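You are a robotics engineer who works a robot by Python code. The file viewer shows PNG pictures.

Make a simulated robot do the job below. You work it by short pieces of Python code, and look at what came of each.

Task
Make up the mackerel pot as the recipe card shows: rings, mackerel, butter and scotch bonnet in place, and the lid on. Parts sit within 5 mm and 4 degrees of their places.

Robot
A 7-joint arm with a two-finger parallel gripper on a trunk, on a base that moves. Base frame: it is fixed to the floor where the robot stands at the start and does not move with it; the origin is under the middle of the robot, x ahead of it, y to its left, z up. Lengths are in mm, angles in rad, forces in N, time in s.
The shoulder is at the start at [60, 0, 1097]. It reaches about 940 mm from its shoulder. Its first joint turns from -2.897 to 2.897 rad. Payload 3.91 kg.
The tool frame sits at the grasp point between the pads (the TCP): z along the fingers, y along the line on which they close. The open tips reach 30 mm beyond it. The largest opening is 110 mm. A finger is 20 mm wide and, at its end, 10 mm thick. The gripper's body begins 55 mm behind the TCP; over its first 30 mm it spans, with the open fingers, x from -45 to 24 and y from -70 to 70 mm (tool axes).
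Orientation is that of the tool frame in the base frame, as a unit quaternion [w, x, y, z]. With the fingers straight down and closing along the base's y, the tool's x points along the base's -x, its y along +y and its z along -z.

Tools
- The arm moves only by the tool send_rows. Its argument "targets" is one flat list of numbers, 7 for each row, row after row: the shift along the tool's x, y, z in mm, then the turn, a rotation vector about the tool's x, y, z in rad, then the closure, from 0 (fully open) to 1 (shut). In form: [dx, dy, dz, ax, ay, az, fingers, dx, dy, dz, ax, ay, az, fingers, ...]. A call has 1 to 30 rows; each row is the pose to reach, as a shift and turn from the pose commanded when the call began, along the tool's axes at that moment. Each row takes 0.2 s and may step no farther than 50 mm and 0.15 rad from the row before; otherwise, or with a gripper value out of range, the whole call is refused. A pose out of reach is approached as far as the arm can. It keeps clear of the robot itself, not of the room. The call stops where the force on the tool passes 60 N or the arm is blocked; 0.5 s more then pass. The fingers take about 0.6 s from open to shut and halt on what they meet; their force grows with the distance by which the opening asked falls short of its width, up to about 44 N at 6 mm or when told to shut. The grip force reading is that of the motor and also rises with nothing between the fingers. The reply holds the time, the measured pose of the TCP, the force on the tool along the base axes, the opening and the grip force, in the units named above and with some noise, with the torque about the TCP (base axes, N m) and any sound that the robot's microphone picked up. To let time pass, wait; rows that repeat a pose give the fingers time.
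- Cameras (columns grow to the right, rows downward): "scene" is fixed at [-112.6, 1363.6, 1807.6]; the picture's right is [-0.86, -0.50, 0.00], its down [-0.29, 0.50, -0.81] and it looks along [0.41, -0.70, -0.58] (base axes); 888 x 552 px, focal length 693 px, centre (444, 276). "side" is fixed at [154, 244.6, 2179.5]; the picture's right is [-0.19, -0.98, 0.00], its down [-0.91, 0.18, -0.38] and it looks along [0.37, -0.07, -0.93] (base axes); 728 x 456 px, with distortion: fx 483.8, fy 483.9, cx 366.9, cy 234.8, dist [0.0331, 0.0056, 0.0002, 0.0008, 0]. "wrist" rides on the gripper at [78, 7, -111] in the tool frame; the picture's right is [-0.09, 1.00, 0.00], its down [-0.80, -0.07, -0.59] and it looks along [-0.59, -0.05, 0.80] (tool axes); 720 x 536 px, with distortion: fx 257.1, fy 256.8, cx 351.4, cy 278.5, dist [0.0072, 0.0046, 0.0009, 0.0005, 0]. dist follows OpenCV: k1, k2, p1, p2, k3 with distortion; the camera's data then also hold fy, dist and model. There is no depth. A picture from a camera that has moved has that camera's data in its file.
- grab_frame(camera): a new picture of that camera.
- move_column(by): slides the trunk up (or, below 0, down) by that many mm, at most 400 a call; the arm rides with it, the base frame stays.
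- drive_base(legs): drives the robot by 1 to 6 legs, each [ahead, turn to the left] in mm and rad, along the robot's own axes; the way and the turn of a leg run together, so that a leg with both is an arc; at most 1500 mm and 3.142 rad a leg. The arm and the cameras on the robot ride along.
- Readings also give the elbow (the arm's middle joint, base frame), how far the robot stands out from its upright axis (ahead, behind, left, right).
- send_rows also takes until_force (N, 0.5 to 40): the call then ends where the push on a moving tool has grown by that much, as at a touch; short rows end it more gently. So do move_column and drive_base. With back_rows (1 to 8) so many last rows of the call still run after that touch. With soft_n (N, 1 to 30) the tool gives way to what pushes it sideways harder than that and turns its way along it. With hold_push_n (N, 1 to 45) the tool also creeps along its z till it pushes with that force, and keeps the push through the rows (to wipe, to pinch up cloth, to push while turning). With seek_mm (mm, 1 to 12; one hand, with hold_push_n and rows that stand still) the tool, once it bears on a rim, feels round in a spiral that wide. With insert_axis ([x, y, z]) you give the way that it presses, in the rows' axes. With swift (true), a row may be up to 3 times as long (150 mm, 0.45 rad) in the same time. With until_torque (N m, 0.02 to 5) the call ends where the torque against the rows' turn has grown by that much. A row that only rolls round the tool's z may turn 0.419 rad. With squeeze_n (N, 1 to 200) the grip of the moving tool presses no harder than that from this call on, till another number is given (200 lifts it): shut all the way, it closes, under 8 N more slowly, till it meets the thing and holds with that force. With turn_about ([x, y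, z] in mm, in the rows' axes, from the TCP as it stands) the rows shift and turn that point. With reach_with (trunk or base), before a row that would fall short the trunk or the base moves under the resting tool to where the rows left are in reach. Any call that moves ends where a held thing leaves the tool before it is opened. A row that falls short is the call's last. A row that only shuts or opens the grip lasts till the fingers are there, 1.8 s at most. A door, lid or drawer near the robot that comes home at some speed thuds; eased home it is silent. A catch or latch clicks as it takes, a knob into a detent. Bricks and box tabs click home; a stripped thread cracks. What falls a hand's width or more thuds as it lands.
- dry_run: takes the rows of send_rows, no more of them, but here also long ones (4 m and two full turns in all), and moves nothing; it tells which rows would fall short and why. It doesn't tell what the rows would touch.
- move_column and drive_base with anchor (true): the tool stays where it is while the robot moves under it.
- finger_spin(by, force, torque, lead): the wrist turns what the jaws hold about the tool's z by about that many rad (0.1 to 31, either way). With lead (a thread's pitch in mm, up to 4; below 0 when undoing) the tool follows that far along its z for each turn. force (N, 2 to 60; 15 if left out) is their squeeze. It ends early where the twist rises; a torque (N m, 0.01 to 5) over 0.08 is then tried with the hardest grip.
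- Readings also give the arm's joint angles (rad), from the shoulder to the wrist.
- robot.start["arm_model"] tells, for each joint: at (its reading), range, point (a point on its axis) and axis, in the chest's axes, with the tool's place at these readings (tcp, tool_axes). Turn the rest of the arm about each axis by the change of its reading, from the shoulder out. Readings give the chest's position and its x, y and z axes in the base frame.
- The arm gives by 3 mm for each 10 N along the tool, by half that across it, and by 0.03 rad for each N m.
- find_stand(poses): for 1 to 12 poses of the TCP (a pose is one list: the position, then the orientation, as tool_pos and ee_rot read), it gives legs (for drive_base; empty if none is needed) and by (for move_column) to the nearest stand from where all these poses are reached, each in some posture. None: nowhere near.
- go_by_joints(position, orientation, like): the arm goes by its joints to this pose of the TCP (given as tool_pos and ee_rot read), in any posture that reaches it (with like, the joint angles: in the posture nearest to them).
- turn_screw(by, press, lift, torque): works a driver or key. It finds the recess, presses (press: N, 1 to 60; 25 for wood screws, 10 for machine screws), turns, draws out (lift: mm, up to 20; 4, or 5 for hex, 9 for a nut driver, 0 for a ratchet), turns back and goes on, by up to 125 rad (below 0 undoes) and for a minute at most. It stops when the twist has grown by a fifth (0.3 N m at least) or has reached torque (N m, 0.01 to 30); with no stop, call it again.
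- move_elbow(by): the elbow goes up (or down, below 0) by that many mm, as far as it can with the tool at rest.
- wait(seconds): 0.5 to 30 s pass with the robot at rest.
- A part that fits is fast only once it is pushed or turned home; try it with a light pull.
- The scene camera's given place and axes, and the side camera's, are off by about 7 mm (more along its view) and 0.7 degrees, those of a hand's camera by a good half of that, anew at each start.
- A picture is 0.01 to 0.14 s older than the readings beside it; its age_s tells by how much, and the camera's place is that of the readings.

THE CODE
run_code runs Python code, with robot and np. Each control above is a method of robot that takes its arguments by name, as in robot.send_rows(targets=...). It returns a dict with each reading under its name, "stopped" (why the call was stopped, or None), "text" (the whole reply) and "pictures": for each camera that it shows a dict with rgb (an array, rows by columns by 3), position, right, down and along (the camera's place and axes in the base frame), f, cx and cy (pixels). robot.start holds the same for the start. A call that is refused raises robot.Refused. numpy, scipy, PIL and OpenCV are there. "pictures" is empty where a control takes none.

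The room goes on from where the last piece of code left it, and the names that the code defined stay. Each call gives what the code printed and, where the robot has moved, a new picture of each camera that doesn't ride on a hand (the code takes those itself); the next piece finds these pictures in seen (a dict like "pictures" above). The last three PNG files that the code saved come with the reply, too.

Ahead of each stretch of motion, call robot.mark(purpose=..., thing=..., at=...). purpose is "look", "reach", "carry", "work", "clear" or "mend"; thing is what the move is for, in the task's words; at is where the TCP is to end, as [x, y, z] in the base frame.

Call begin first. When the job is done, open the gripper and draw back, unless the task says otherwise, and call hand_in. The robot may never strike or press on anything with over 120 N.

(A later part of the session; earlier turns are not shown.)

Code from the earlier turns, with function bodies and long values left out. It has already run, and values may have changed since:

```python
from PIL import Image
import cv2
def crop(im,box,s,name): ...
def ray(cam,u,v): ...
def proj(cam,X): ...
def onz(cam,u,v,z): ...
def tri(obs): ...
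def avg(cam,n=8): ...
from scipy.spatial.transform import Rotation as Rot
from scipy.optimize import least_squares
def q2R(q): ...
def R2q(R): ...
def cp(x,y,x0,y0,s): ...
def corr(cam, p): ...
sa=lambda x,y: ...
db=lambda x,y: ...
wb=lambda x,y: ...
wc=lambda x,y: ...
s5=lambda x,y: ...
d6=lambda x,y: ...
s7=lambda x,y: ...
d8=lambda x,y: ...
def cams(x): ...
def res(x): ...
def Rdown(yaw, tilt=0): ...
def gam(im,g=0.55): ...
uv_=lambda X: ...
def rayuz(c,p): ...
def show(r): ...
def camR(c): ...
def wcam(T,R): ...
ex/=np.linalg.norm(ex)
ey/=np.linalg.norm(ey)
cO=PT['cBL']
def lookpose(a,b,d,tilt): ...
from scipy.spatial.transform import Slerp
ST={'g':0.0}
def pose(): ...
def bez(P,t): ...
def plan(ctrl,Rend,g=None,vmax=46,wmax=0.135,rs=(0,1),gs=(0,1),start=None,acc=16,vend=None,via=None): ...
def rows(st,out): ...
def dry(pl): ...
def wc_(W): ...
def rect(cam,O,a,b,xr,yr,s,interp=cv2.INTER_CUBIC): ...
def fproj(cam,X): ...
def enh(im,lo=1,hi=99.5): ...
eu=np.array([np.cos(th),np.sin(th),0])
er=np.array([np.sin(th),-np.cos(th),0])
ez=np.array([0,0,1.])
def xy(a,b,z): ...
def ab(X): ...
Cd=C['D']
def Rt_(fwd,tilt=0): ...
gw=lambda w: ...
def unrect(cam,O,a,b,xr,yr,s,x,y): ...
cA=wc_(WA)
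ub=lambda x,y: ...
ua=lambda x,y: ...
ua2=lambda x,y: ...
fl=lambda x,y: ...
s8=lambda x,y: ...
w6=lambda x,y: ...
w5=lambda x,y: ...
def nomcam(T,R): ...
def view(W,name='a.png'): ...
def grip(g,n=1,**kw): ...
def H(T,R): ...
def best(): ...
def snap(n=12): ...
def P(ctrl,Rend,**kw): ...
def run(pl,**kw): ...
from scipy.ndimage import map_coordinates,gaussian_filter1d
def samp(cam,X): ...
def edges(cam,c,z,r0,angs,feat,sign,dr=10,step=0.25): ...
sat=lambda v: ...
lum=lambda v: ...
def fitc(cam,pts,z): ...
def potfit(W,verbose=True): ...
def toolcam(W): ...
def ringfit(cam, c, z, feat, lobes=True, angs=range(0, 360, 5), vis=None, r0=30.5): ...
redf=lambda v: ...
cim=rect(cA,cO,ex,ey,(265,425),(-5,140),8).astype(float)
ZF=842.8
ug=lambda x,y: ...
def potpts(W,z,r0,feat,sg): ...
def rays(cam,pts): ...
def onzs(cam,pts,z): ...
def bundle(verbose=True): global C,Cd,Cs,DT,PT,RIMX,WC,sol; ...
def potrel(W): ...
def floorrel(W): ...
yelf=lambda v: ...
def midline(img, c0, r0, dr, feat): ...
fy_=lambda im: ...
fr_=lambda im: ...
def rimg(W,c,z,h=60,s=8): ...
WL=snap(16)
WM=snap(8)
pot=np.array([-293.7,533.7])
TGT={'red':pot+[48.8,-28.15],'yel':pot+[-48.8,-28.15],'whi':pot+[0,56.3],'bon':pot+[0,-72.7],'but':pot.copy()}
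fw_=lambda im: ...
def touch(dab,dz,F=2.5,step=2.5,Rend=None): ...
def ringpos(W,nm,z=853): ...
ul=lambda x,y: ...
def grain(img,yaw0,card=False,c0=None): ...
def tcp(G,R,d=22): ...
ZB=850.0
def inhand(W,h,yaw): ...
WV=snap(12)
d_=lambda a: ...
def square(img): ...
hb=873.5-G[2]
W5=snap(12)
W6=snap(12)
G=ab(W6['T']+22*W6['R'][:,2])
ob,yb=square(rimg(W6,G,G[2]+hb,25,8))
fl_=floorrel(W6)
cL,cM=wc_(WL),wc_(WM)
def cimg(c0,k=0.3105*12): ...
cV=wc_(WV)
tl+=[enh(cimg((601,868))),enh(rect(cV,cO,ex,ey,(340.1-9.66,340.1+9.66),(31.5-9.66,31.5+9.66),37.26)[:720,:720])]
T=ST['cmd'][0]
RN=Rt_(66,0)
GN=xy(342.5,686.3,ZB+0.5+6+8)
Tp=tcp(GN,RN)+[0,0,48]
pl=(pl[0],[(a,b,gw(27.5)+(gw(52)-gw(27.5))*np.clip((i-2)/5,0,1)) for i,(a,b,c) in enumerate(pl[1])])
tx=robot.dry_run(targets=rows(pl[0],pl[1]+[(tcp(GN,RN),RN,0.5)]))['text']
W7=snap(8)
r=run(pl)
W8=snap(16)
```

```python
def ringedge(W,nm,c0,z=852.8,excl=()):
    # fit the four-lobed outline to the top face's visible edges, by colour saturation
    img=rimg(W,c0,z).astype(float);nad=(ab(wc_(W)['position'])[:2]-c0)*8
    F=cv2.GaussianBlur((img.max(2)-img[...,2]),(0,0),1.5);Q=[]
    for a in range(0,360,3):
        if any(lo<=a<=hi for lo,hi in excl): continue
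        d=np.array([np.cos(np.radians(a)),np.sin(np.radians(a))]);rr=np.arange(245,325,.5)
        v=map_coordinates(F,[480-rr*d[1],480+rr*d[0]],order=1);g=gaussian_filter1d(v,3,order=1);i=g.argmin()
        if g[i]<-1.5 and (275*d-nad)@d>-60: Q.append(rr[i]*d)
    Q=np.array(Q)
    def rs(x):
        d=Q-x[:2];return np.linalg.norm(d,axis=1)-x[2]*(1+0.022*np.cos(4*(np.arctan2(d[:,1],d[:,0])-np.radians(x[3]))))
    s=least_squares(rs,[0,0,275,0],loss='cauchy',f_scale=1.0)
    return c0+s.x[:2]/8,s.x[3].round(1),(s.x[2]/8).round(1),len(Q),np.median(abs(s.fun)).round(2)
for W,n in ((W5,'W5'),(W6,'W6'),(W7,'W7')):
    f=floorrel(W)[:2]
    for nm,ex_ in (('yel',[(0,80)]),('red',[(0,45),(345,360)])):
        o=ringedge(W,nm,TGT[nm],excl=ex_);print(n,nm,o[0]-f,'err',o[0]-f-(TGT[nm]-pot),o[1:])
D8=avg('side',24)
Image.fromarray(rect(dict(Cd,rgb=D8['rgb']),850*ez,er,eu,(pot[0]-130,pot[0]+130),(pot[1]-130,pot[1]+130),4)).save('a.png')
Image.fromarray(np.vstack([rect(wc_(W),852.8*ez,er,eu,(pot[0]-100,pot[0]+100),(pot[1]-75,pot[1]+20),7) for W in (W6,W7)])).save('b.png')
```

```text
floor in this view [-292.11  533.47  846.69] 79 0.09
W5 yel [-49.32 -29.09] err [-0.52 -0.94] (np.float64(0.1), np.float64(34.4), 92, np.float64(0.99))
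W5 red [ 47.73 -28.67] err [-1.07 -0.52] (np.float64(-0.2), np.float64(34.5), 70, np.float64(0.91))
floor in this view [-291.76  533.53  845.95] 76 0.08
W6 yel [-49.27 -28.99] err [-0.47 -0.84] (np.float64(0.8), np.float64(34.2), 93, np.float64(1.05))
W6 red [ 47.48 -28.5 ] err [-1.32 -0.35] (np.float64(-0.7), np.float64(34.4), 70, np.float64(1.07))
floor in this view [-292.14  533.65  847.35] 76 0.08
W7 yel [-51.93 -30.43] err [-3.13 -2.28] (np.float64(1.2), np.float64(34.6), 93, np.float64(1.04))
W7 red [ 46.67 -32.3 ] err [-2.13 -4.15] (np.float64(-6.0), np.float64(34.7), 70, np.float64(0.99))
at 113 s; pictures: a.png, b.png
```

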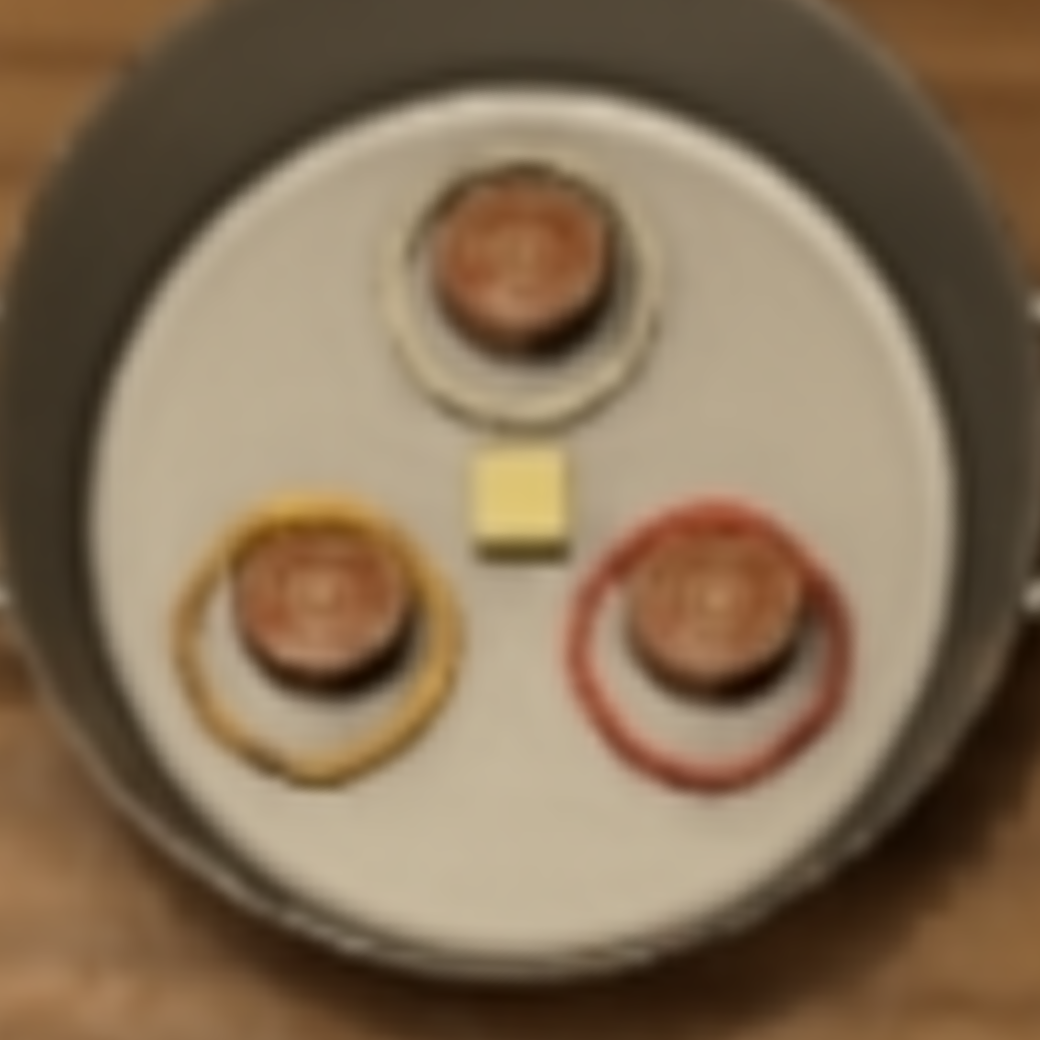

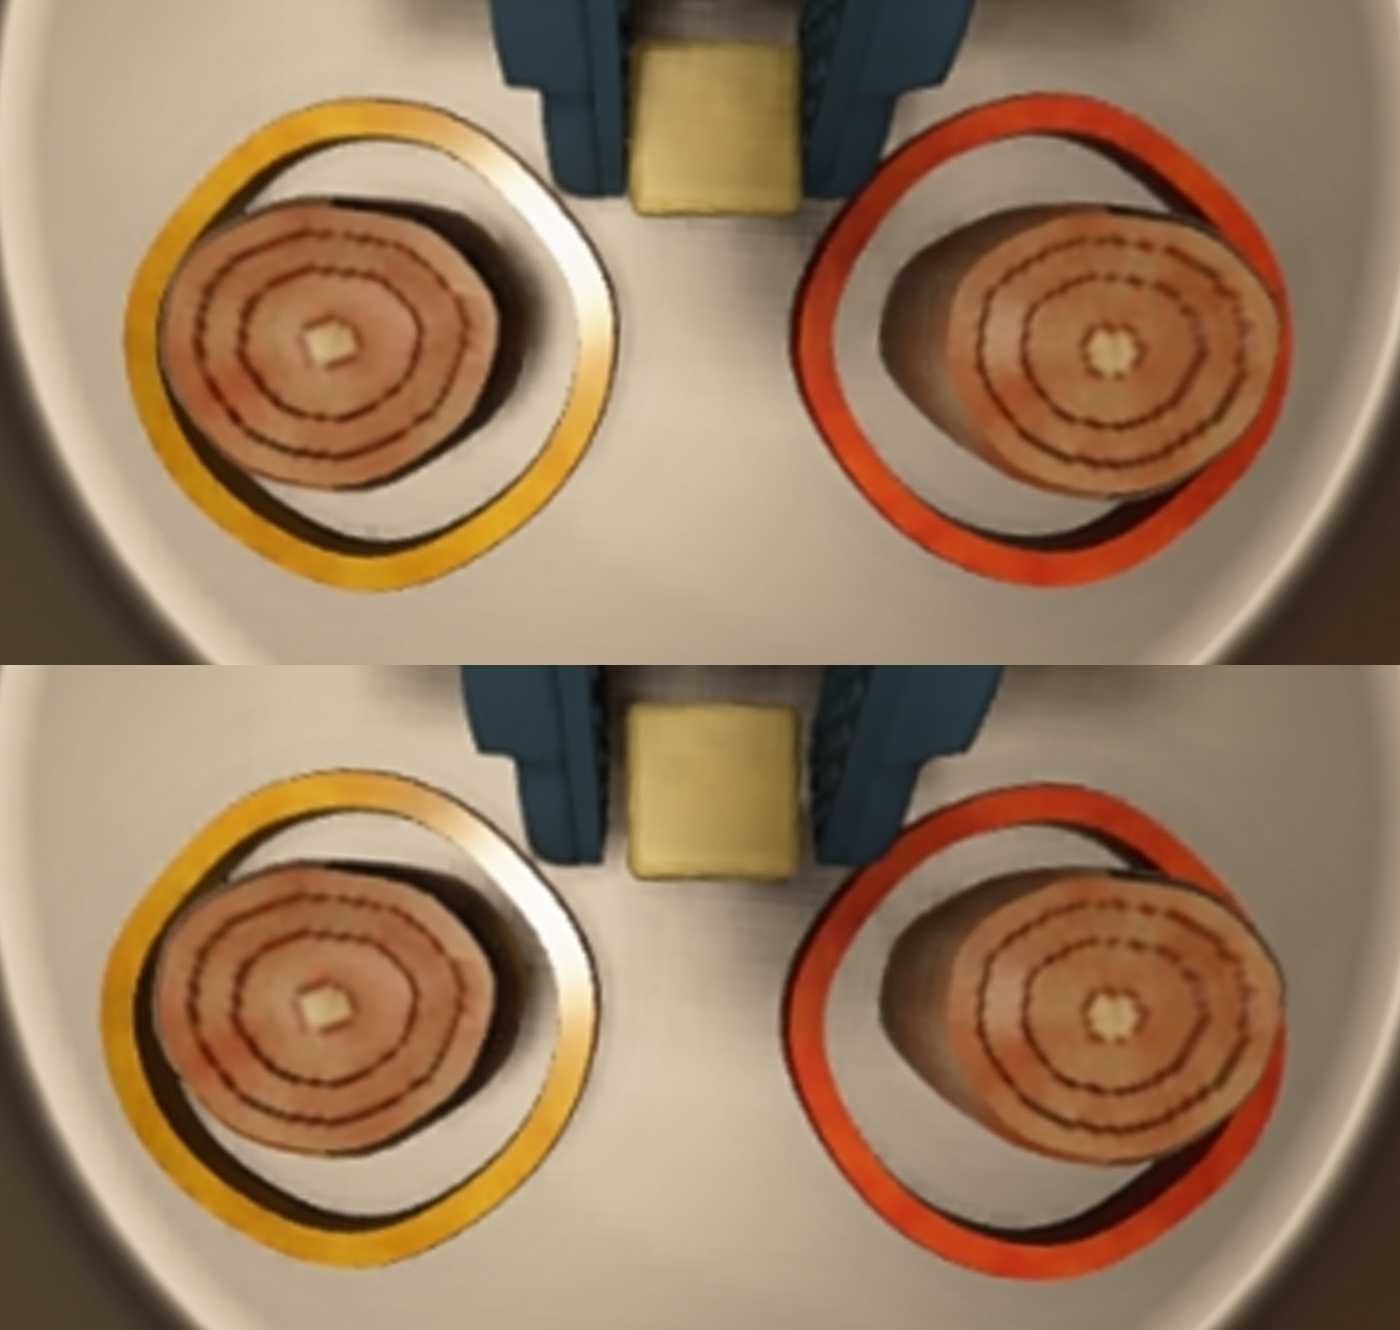

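```python
Tg=tcp(xy(343.1,686.0,GN[2]-0.5),RN)
r=run(P([Tg+[0,0,20],Tg],RN,acc=12))
W9=snap(12)
r=grip(1,squeeze_n=5)
W10=snap(12);view(W10)
G=ab(W10['T'])
Image.fromarray(np.hstack([gam(rect(wc_(W),868*ez,er,eu,(G[0]-30,G[0]+30),(G[1]-30,G[1]+30),12)[:720,:720],.8) for W in (W9,W10)])).save('b.png')
```

```text
stopped None | t 114.7 ab [343.6 686.  885.4] err cam [1.3 0.1 0.1] err read [-0.2  0.  -1.3] rot [-0.12  0.21 -0.05]
 F [-0.5, -0.3, 0.1] w 52.1 gf 0.0 q [0.801, 0.948, 0.372, 1.403, -0.401, 0.867, 0.11] trunk [-543.0, 67.0]
  ["joints allow a turn about the tool's z of: [3.665, -3.491]"]
grip: w 32.2 gf 3.6 F [0.5, -0.2, 0.7] pos [344.6 686.3 886.3] stopped None t 116.5
at 117 s; pictures: scene, side, a.png, b.png
```

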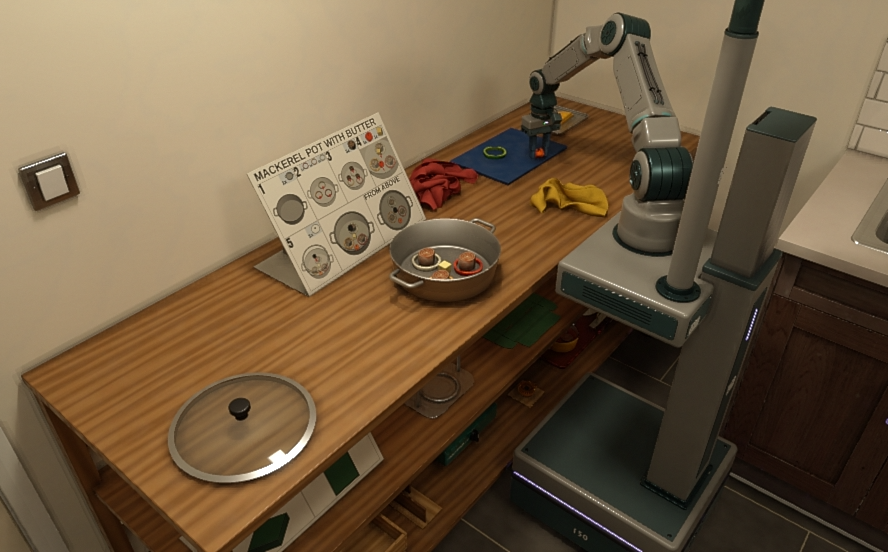

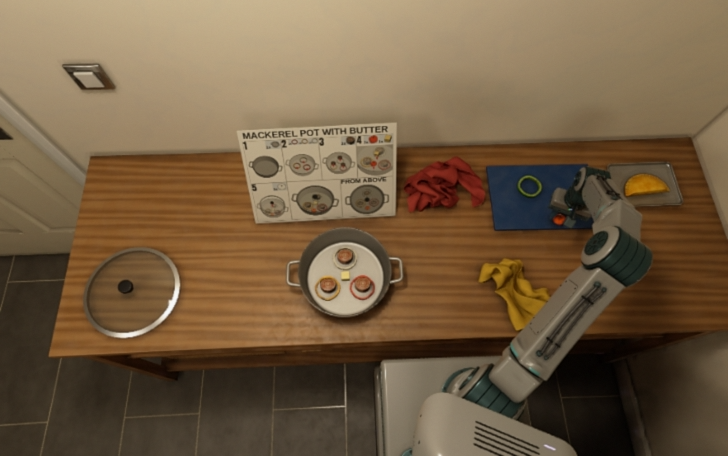

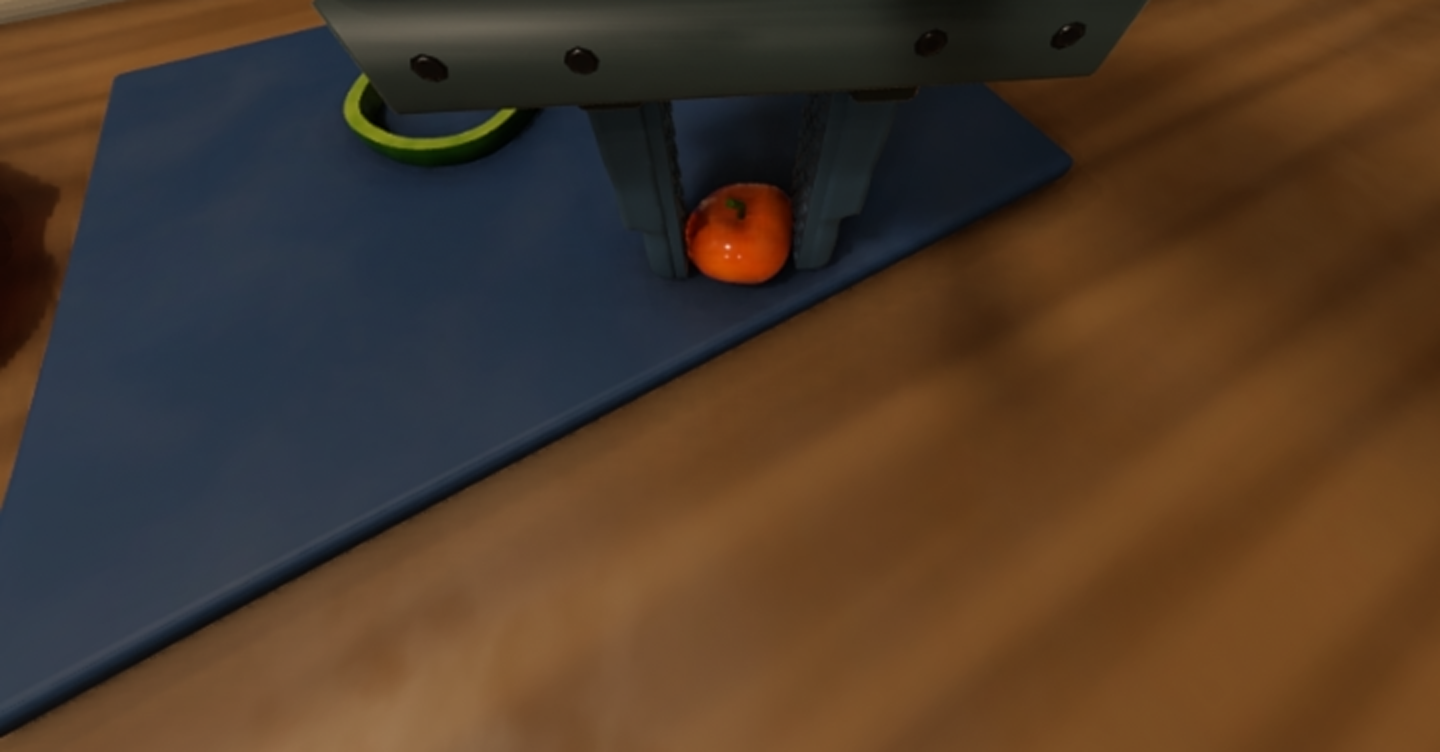

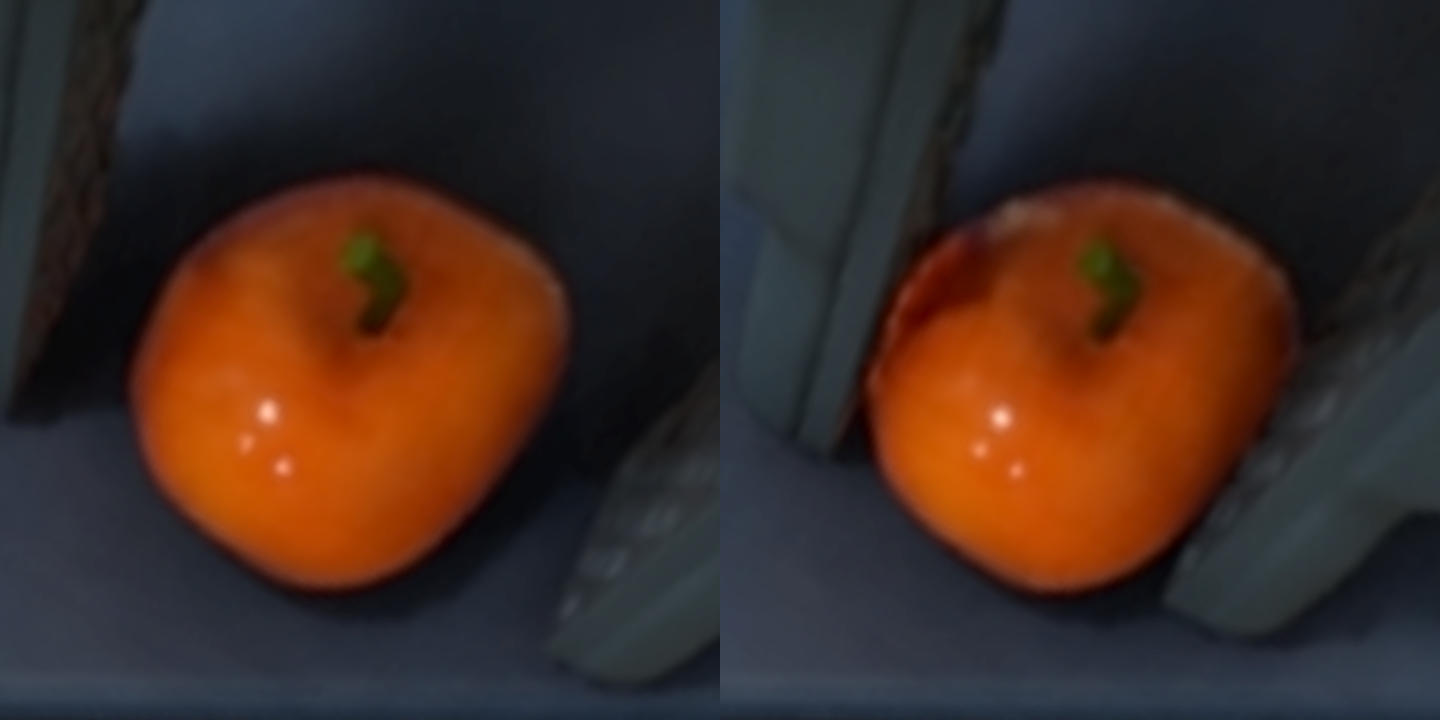

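```python
def sil(F,c0,thr,r1,r2):
    Q=[]
    for a in np.radians(range(0,360,4)):
        rr=np.arange(r1,r2,.25);v=gaussian_filter1d(map_coordinates(F,[c0[1]-rr*np.sin(a),c0[0]+rr*np.cos(a)],order=1),4)
        i=np.argmin(v) if thr is None else np.argmin(gaussian_filter1d(v,10,order=1))
        Q.append((rr[i]*np.cos(a),rr[i]*np.sin(a)))
    return np.array(Q)
def viewsup(W,c3):
    cam=wc_(W);X=xy(*c3);v=cam['position']-X;v/=np.linalg.norm(v);e1=np.cross(ez,v);e1/=np.linalg.norm(e1);e2=np.cross(v,e1)
    im=rect(cam,X,e1,e2,(-30,30),(-30,30),12).astype(float);F=np.minimum((im[...,0]-im[...,2])/(im.sum(2)+40),0.35)
    Q=sil(F,(360,360),1,130,270)/12;ps=np.radians(np.arange(0,360,6));U=np.c_[np.cos(ps),np.sin(ps)]
    return U,(Q@U.T).max(0),U[:,:1]*ab(e1)+U[:,1:]*ab(e2)
REAL=[viewsup(W,c) for W,c in [(WL,(341.5,686,865)),(WM,(341.5,686,865)),(W8,(344.5,686.5,865)),(W9,(344,687,865))]]
ps=np.radians(np.arange(0,360,6));U=np.c_[np.cos(ps),np.sin(ps)]
Q=sil(cimg((601,868)).astype(float).sum(2),(360,360),None,160,250)/12
CARD=[(U,(Q@U.T).max(0),np.c_[U,np.zeros(len(U))])]
im=rect(cA,cO,ex,ey,(348,373),(166,191),24).astype(float);sc=(0.3105*8)/24*(157*2/ (335*8/7))*1.0
# panel 4 scale: yellow-to-red fish distance
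sc=97.6*np.sqrt(np.cos(np.radians(15))**2+(np.sin(np.radians(15))*.848)**2)/(np.hypot(1192-856,451-375)/7*24)
Q=sil(im.sum(2),(297,300),None,150,250)*sc
az,el=np.radians(285),np.radians(58);v=np.array([np.cos(az)*np.cos(el),np.sin(az)*np.cos(el),np.sin(el)]);e1=np.cross([0,0,1],v);e1/=np.linalg.norm(e1);e2=np.cross(v,e1)
CARD.append((U,(Q@U.T).max(0),U[:,:1]*e1+U[:,1:]*e2))
print([round(x[1].mean(),2) for x in REAL+CARD])
def basis(N):
    ph=np.arctan2(N[:,1],N[:,0]);z=N[:,2];cols=[];w=[]
    for m in range(0,8):
        for k in range(3):
            for f in ((np.cos,np.sin) if m else (np.cos,)):
                cols.append(f(m*ph)*z**k);w.append(0.01 if m==0 else (0.25*m)*(1,0.7,0.9)[k])
    return np.array(cols).T,np.array(w)
out=[]
for rho in range(0,360,3):
    Rz=Rot.from_euler('z',rho,degrees=True).as_matrix();V=REAL+[(u,h,n@Rz.T) for u,h,n in CARD];rowsA=[];b=[]
    for i,(u,h,n) in enumerate(V):
        B,w=basis(n);E=np.zeros((len(u),3*len(V)));E[:,3*i:3*i+2]=u;E[:,3*i+2]=1;rowsA.append(np.c_[B,E]);b.append(h)
    A=np.vstack(rowsA);b=np.concatenate(b);reg=np.diag(np.r_[w,np.tile([.01,.01,.5],len(V))]*0.5)
    A2=np.vstack([A,reg]);b2=np.r_[b,np.zeros(len(reg))];x=np.linalg.lstsq(A2,b2,rcond=None)[0];out.append((rho,np.sum((A2@x-b2)**2)))
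out=np.array(out);print(out[np.argsort(out[:,1])[:10]]);print(out[46:64].T)
```

```text
[np.float64(17.07), np.float64(16.74), np.float64(17.23), np.float64(16.97), np.float64(16.15), np.float64(15.94)]
[[162.     8.38]
 [165.     8.43]
 [159.     8.67]
 [168.     8.85]
 [156.     9.29]
 [171.     9.63]
 [153.    10.21]
 [174.    10.77]
 [150.    11.4 ]
 [177.    12.24]]
[[138.   141.   144.   147.   150.   153.   156.   159.   162.   165.
  168.   171.   174.   177.   180.   183.   186.   189.  ]
 [ 18.67  16.49  14.55  12.85  11.4   10.21   9.29   8.67   8.38   8.43
    8.85   9.63  10.77  12.24  14.01  16.02  18.21  20.51]]
at 117 s; pictures: none, as the robot has not moved
```

```python
T=ST['cmd'][0]
Rq=Rt_(264.5);Tq=xy(TGT['bon'][0]+0.3,TGT['bon'][1],889)
def plan2(ctrl,f0,f1,rs,**kw):
    return P(ctrl,Rt_(f1),via=Rt_((f0+f1)/2),rs=rs,**kw)
for wm,rs_ in [(0.146,(0.05,0.84)),(0.146,(0.03,0.88)),(0.148,(0.02,0.92))]:
    pl=plan2([T+[0,0,150],xy(230,640,1030),xy(-220,480,1030),Tq+[0,0,170]+25*eu,Tq+[0,0,120],Tq],66,264.5,rs_,wmax=wm,vmax=49,acc=18)
    Rs=Rot.from_matrix([pl[0][1]]+[o[1] for o in pl[1]]);print(len(pl[1]),(Rs[:-1].inv()*Rs[1:]).magnitude().max())
    if len(pl[1])<=30 and (Rs[:-1].inv()*Rs[1:]).magnitude().max()<0.15: break
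print([ab(o[0]).round().tolist() for o in pl[1]])
```

```text
30 0.15322000845767939
29 0.15043870282444893
28 0.14917547606045925
[[342.0, 686.0, 906.0], [334.0, 682.0, 939.0], [307.0, 672.0, 971.0], [276.0, 661.0, 988.0], [246.0, 650.0, 999.0], [218.0, 640.0, 1006.0], [190.0, 630.0, 1011.0], [164.0, 621.0, 1015.0], [139.0, 612.0, 1019.0], [114.0, 604.0, 1021.0], [90.0, 595.0, 1023.0], [68.0, 588.0, 1025.0], [43.0, 580.0, 1027.0], [19.0, 572.0, 1028.0], [-5.0, 564.0, 1029.0], [-28.0, 556.0, 1030.0], [-53.0, 548.0, 1031.0], [-77.0, 540.0, 1031.0], [-104.0, 531.0, 1031.0], [-131.0, 522.0, 1030.0], [-158.0, 513.0, 1029.0], [-188.0, 504.0, 1027.0], [-219.0, 493.0, 1022.0], [-253.0, 482.0, 1012.0], [-284.0, 469.0, 982.0], [-293.0, 463.0, 937.0], [-293.0, 461.0, 904.0], [-293.0, 461.0, 889.0]]
at 117 s; pictures: none, as the robot has not moved
```

```python
dry(pl)
robot.mark(purpose='carry',thing='scotch bonnet',at=(Tq-[0,0,10]).tolist())
r=run(pl)
W11=snap(12);view(W11);f=floorrel(W11);G=ab(W11['T']);print('rel',G[:2]-f[:2])
Image.fromarray(gam(rect(wc_(W11),852.8*ez,er,eu,(pot[0]-130,pot[0]+130),(pot[1]-130,pot[1]+70),5),.8)).save('b.png')
Image.fromarray(gam(rect(wc_(W11),(G[2]-18.3)*ez,er,eu,(G[0]-30,G[0]+30),(G[1]-30,G[1]+30),12),.8)).save('c.png')
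```

```text
28 rows: every row is in reach
stopped None | t 122.6 ab [-293.3  460.8  888.9] err cam [ 0.1 -0.1  0.1] err read [-0.  -0.4 -0.3] rot [ 0.21 -0.07 -0.12]
 F [0.2, 0.7, -0.5] w 32.1 gf 3.5 q [-0.042, 0.864, 0.986, 2.145, -1.108, 0.785, -1.272] trunk [-543.0, 67.0]
  ["joints allow a turn about the tool's z of: [6.283, -1.92]"]
floor in this view [-293.25  532.28  846.49] 57 0.16
rel [ -0.09 -71.52]
at 123 s; pictures: scene, side, a.png, b.png, c.png
```

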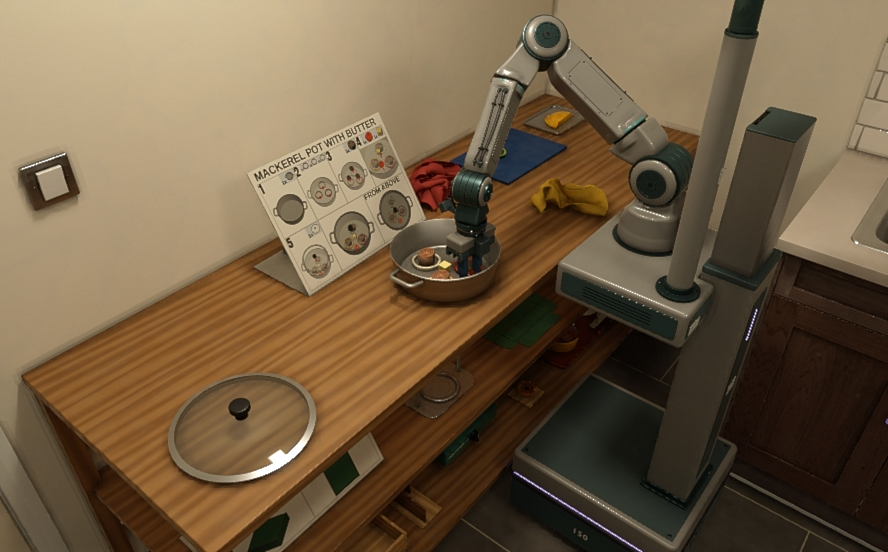

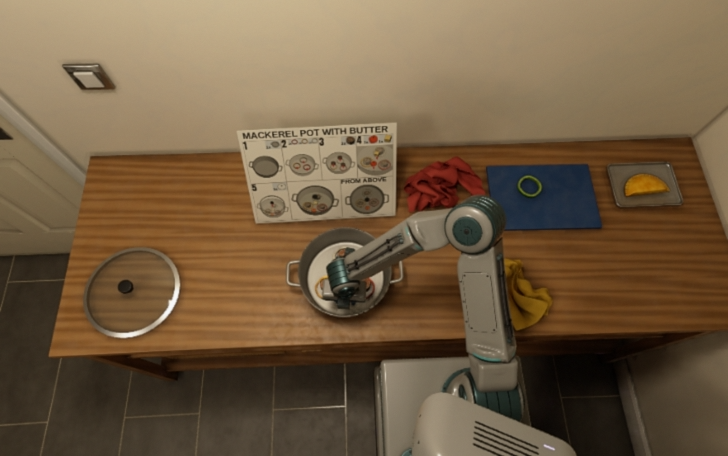

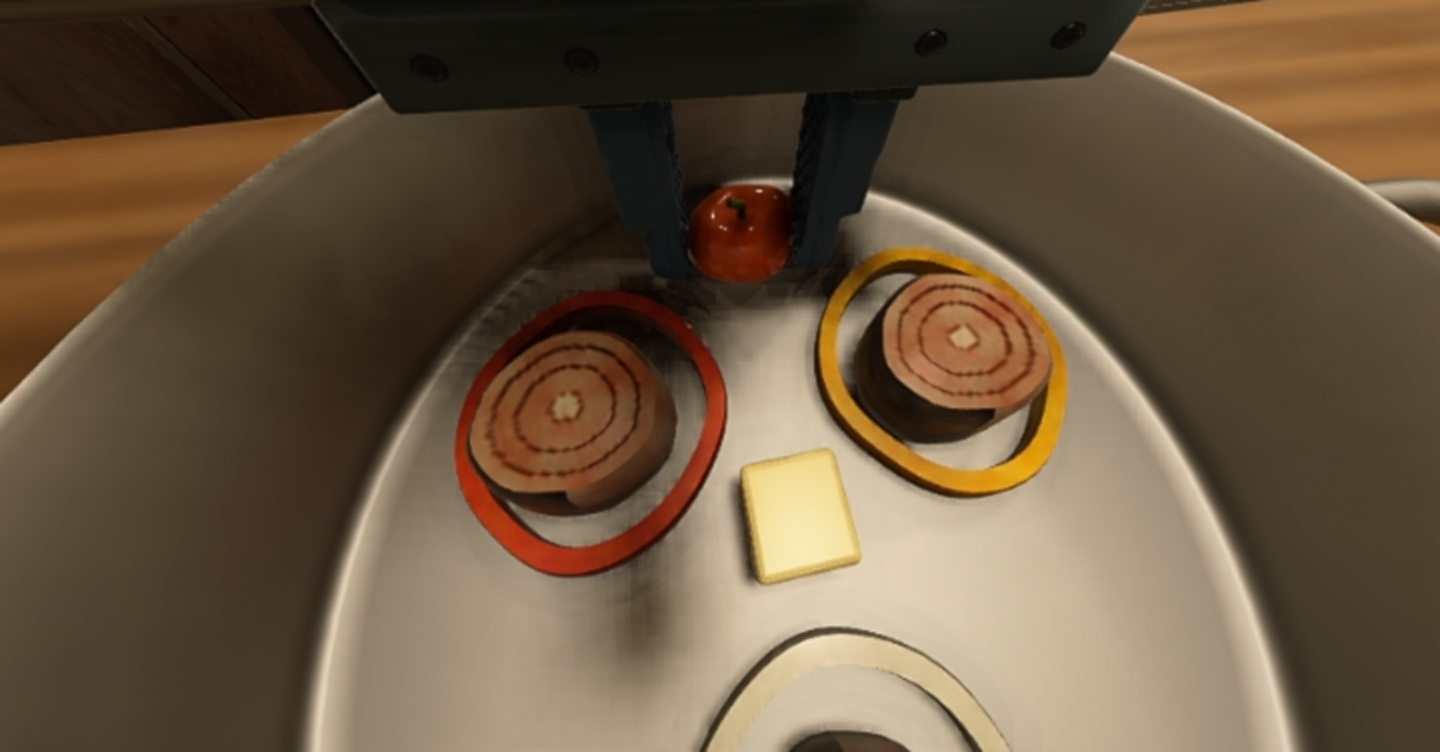

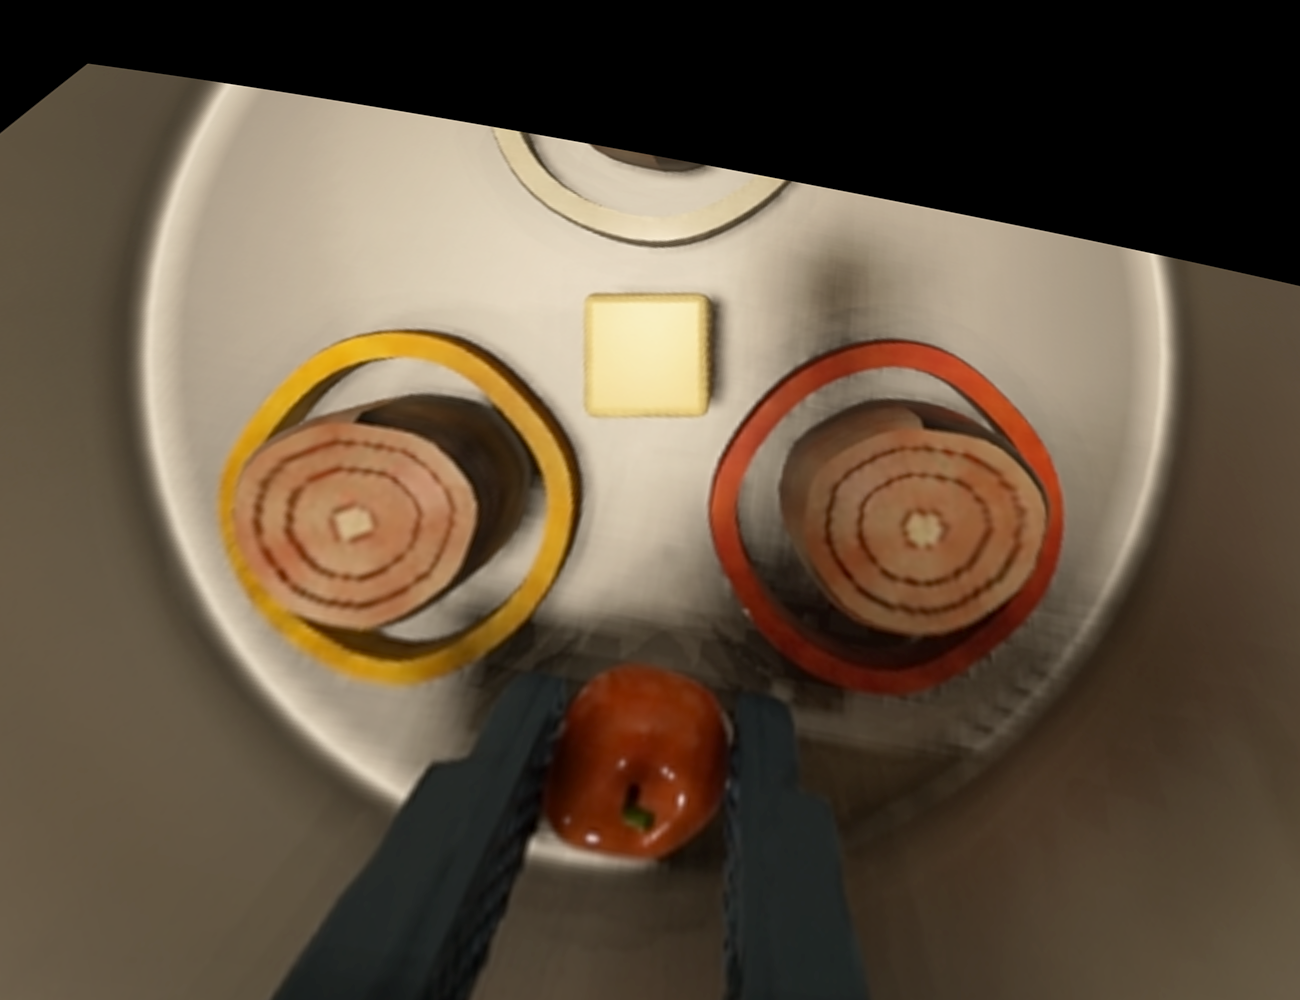

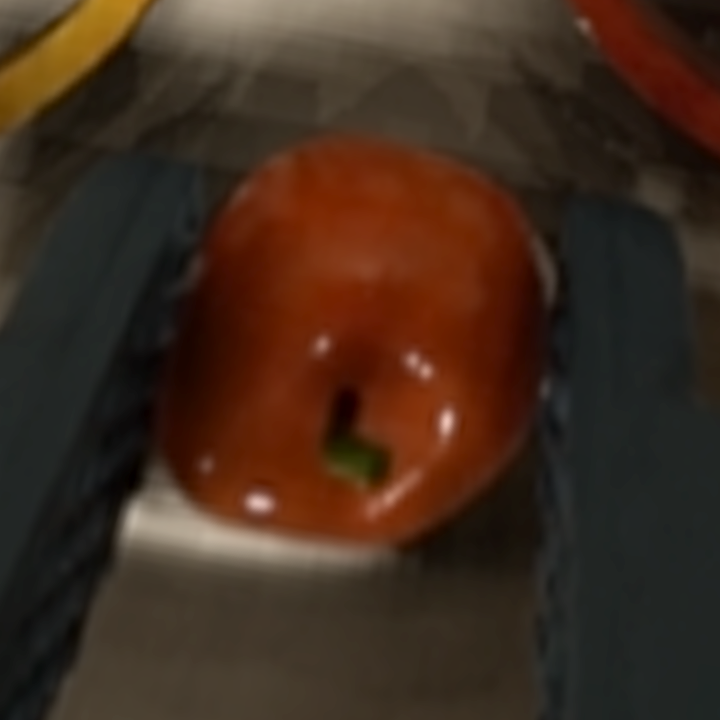

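```python
r=touch((0,-1.1),12.5,F=1.5,step=2.0)
W12=snap(12);view(W12);f=floorrel(W12);G=ab(W12['T']);print('rel',G[:2]-f[:2])
for W in (W11,W12):
    f=floorrel(W)[:2]
    for nm,ex_ in (('yel',[(150,215)]),('red',[(0,30),(290,360)])):
        o=ringedge(W,nm,TGT[nm],excl=ex_);print(nm,o[0],'err',o[0]-f-(TGT[nm]-pot),o[1:])
    o,y=square(rimg(W,pot,865.5,25,8));print('butter',pot+o-f)
```

```text
stopped stopped in row 7: the force on the tool changed by as much as was asked; the commanded pose now lies on the row's line, as far along as the tool got | t 124.6 ab [-294.3  461.6  878.8] err cam [-1.4  2.2  2.6] err read [-0.4  1.3  2. ] rot [ 0.2  -0.04 -0.15]
 F [-0.1, 0.2, -0.8] w 32.2 gf 3.2 q [-0.059, 0.881, 0.962, 2.142, -1.133, 0.77, -1.255] trunk [-543.0, 67.0]
  ["joints allow a turn about the tool's z of: [6.283, -1.92]", "stopped in row 7: the force on the tool changed by as much as was asked; the commanded pose now lies on the row's line, as far along as the tool got"]
floor in this view [-293.32  532.18  846.47] 51 0.14
rel [ -0.98 -70.54]
floor in this view [-293.25  532.28  846.49] 57 0.16
yel [-344.62  502.11] err [-2.57 -2.02] (np.float64(1.7), np.float64(34.6), 60, np.float64(0.88))
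red [-248.95  499.58] err [-4.5  -4.55] (np.float64(77.9), np.float64(32.0), 25, np.float64(0.68))
square off [ 0.69 -0.31] size 23.6 23.6 yaw 0.0
butter [0.24 1.11]
floor in this view [-293.32  532.18  846.47] 51 0.14
yel [-344.82  502.28] err [-2.7  -1.75] (np.float64(3.3), np.float64(34.6), 61, np.float64(0.76))
red [-248.94  499.75] err [-4.42 -4.28] (np.float64(-11.9), np.float64(32.1), 28, np.float64(0.53))
square off [0.5 0. ] size 23.5 23.5 yaw 0.0
butter [0.12 1.52]
at 125 s; pictures: scene, side, a.png
```

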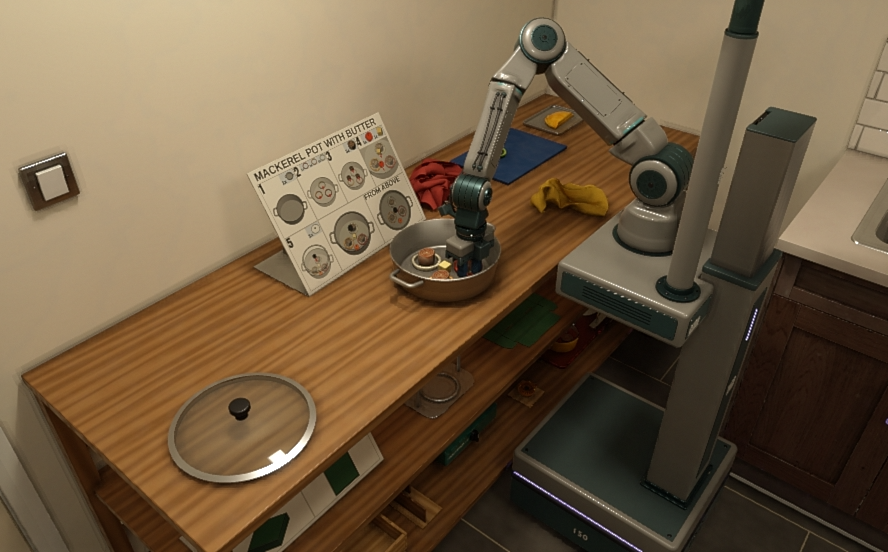

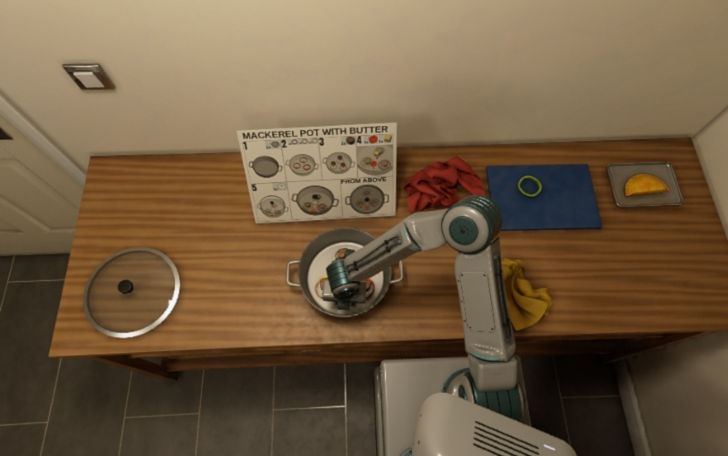

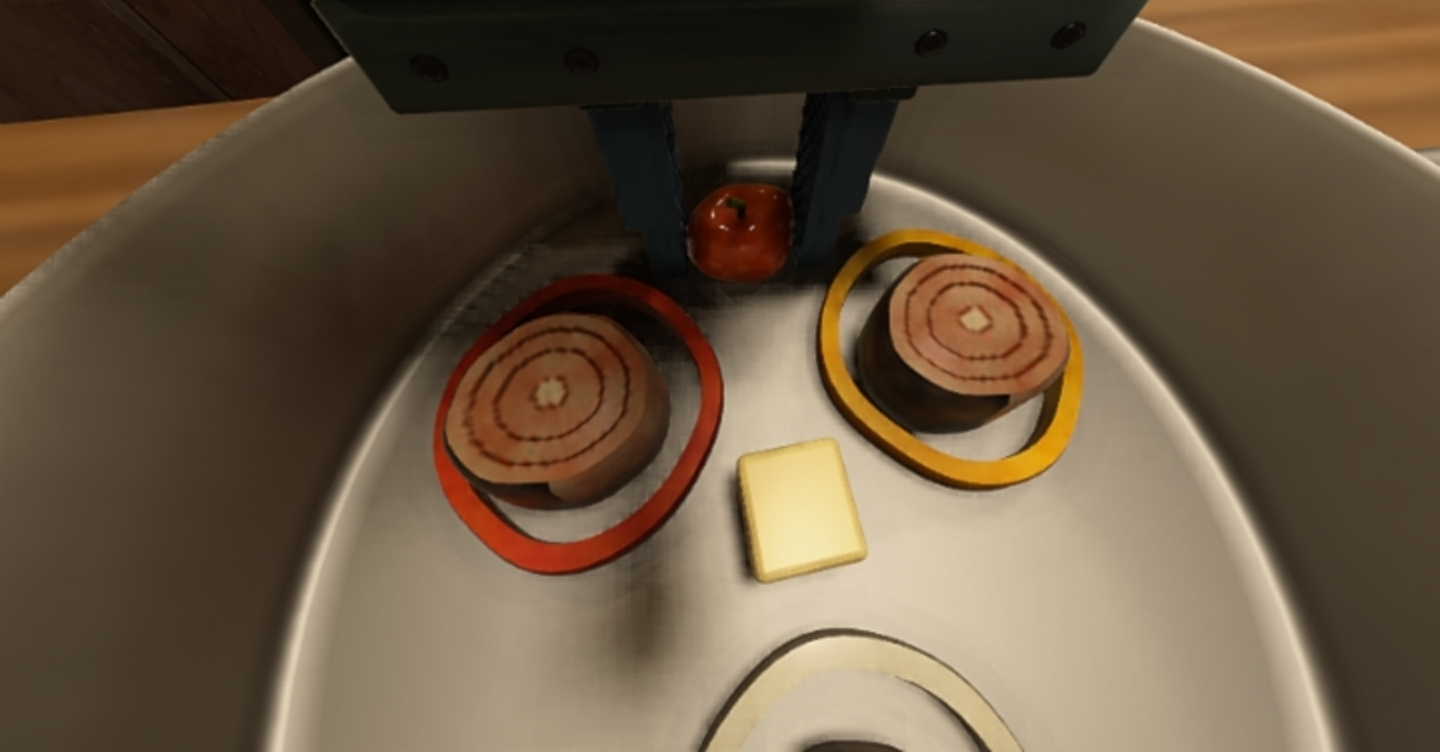

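```python
T,R=ST['cmd']
r=run(((T,R),[(T+0.8*er-1.6*eu+0.2*ez,R,1.0)]))
W13=snap(8);f=floorrel(W13);G=ab(W13['T']);print('rel',G[:2]-f[:2])
def clear(pl,skip=()):
    worst={};T0_,R0_=pl[0];prev=(T0_,R0_,ST['g'])
    for cur in pl[1]:
        for s_ in (0.33,0.66,1):
            X=prev[0]+(cur[0]-prev[0])*s_;R=Slerp([0,1],Rot.from_matrix([prev[1],cur[1]]))(s_).as_matrix();w=110*(1-(prev[2]+(cur[2]-prev[2])*s_))/2
            pts=np.array([(sx*10,sy*(w+t),z) for sx in(-1,0,1) for sy in(-1,1) for t,z in[(0,30),(10,30),(10,14),(16,14),(17,0),(20,-25),(24,-55)]]+[(x,y,-55) for x in(-45,24) for y in(-70,70)])
            Q=X+pts@R.T;A=np.c_[Q@er-pot[0],Q@eu-pot[1]];h=Q[:,2]-ZF
            m=h<72;d={'wall':(107+(h[m]-3.5).clip(-3,70)*0.243-np.linalg.norm(A[m],axis=1)).min() if m.any() else 99}
            for nm,c,rad,ht in [('fishY',(-48.8,-27.3),23,33),('fishR',(48,-28),23,33),('fishW',(0,56.5),23,33),('butter',(0,.7),16,23),('bonnet',(0,-72),17.5,38),('ringW',(0,56),35,10)]:
                d[nm]=np.maximum(np.linalg.norm(A-c,axis=1)-rad,h-ht).min()
            for k,v in d.items(): worst[k]=min(worst.get(k,999),round(float(v),1))
        prev=cur
    print({k:v for k,v in worst.items() if k not in skip})
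ST['cmd']=(ST['cmd'][0],ST['cmd'][1]);T=ST['cmd'][0]
Rr=Rt_(174);Th=xy(pot[0]+46.8,pot[1]-32,ZF+30+26)
g0=ST['g'];ST['g']=gw(38)
pl=P([T+[0,0,75],T+[0,0,85],Th+[0,0,55],Th+[0,0,45],Th],Rr,rs=(0.25,0.8),g=gw(79),gs=(0.3,0.72))
clear(pl);clear(((Th,Rr),[(Th-[0,0,22],Rr,gw(79))]),skip=('fishR',));ST['g']=g0
dry(pl);print([(ab(o[0]).round().tolist(),round(110*(1-o[2]))) for o in pl[1]])
```

```text
stopped None | t 125.0 ab [-293.7  459.   879.4] err cam [-1.   0.7  0.5] err read [-1.3  0.6  0.4] rot [ 0.08 -0.05 -0.16]
 F [0.0, -0.3, 0.2] w 32.2 gf 3.5 q [-0.059, 0.876, 0.963, 2.149, -1.133, 0.768, -1.25] trunk [-543.0, 67.0]
  ["joints allow a turn about the tool's z of: [6.283, -1.92]"]
floor in this view [-292.94  531.85  846.26] 51 0.12
rel [ -0.8  -72.89]
{'wall': 14.5, 'fishY': 14.8, 'fishR': 12.2, 'fishW': 30.0, 'butter': 24.4, 'bonnet': -0.0, 'ringW': 21.5}
{'wall': 9.1, 'fishY': 59.1, 'fishW': 28.5, 'butter': 24.0, 'bonnet': 14.9, 'ringW': 18.2}
16 rows: every row is in reach
[([-293.0, 458.0, 895.0], 38), ([-292.0, 459.0, 921.0], 38), ([-290.0, 461.0, 930.0], 40), ([-288.0, 462.0, 938.0], 45), ([-286.0, 465.0, 943.0], 49), ([-282.0, 468.0, 947.0], 53), ([-279.0, 472.0, 950.0], 56), ([-275.0, 475.0, 951.0], 60), ([-271.0, 479.0, 951.0], 63), ([-266.0, 483.0, 951.0], 67), ([-262.0, 487.0, 949.0], 71), ([-258.0, 491.0, 946.0], 75), ([-254.0, 495.0, 941.0], 79), ([-250.0, 499.0, 934.0], 79), ([-247.0, 502.0, 913.0], 79), ([-247.0, 502.0, 899.0], 79)]
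at 125 s; pictures: scene, side
```

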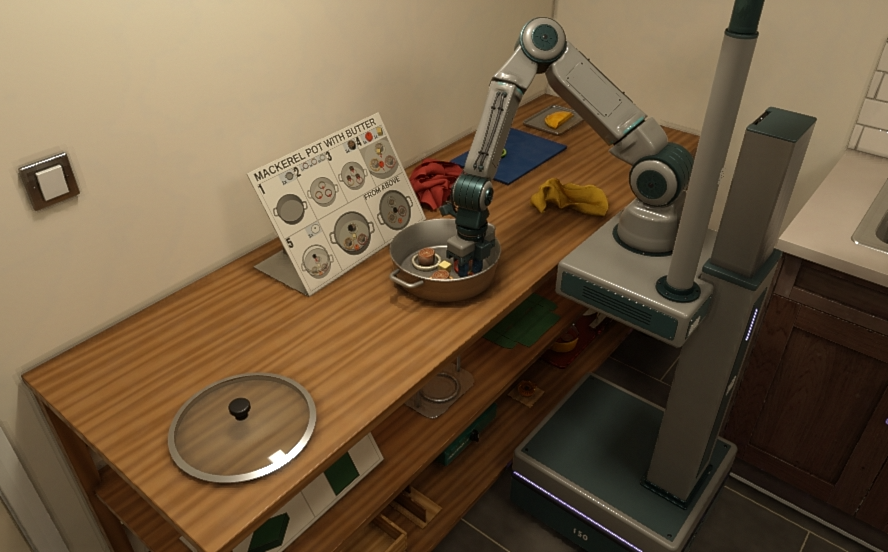

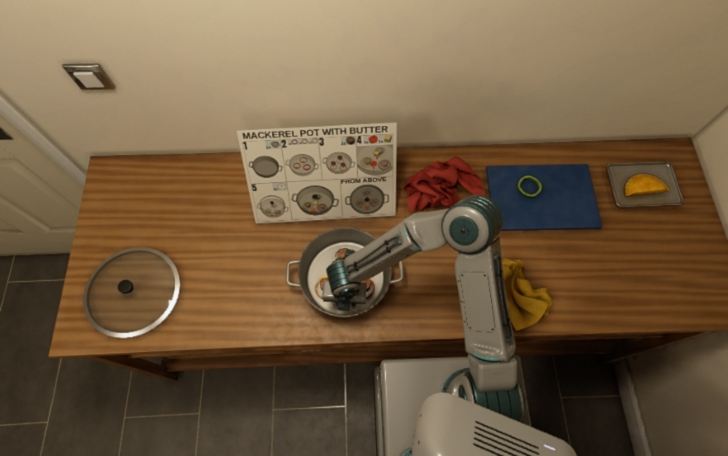

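```python
robot.mark(purpose='clear',thing='scotch bonnet',at=(T+[0,0,60]).tolist())
r=grip(gw(38))
W14=snap(8);view(W14,'c.png')
robot.mark(purpose='mend',thing='red ring',at=(Th-[0,0,22]).tolist())
r=run(pl)
W15=snap(12);view(W15);f=floorrel(W15);pr=potrel(W15);print(ab(W15['T'])[:2]-f[:2])
Image.fromarray(gam(rect(wc_(W15),852.8*ez,er,eu,(pot[0]-60,pot[0]+130),(pot[1]-120,pot[1]+60),6),.7)).save('b.png')
```

```text
grip: w 38.1 gf 0.0 F [-0.5, 0.0, 0.1] pos [-293.5  459.4  879.3] stopped None t 125.6
stopped None | t 129.3 ab [-247.8  502.6  898.4] err cam [-1.4  1.2 -0.7] err read [-0.5  0.7 -0.1] rot [ 0.17 -0.06 -0.19]
 F [0.1, -0.6, 0.7] w 79.5 gf 0.1 q [-0.115, 0.665, 0.677, 2.147, -0.77, 0.585, -0.106] trunk [-543.0, 67.0]
  ["joints allow a turn about the tool's z of: [4.887, -3.316]"]
floor in this view [-293.69  533.59  849.48] 56 0.18
pot in this view [-293.94  533.24  914.07] 38 0.06
[ 45.87 -30.95]
at 129 s; pictures: scene, side, c.png, a.png, b.png
```

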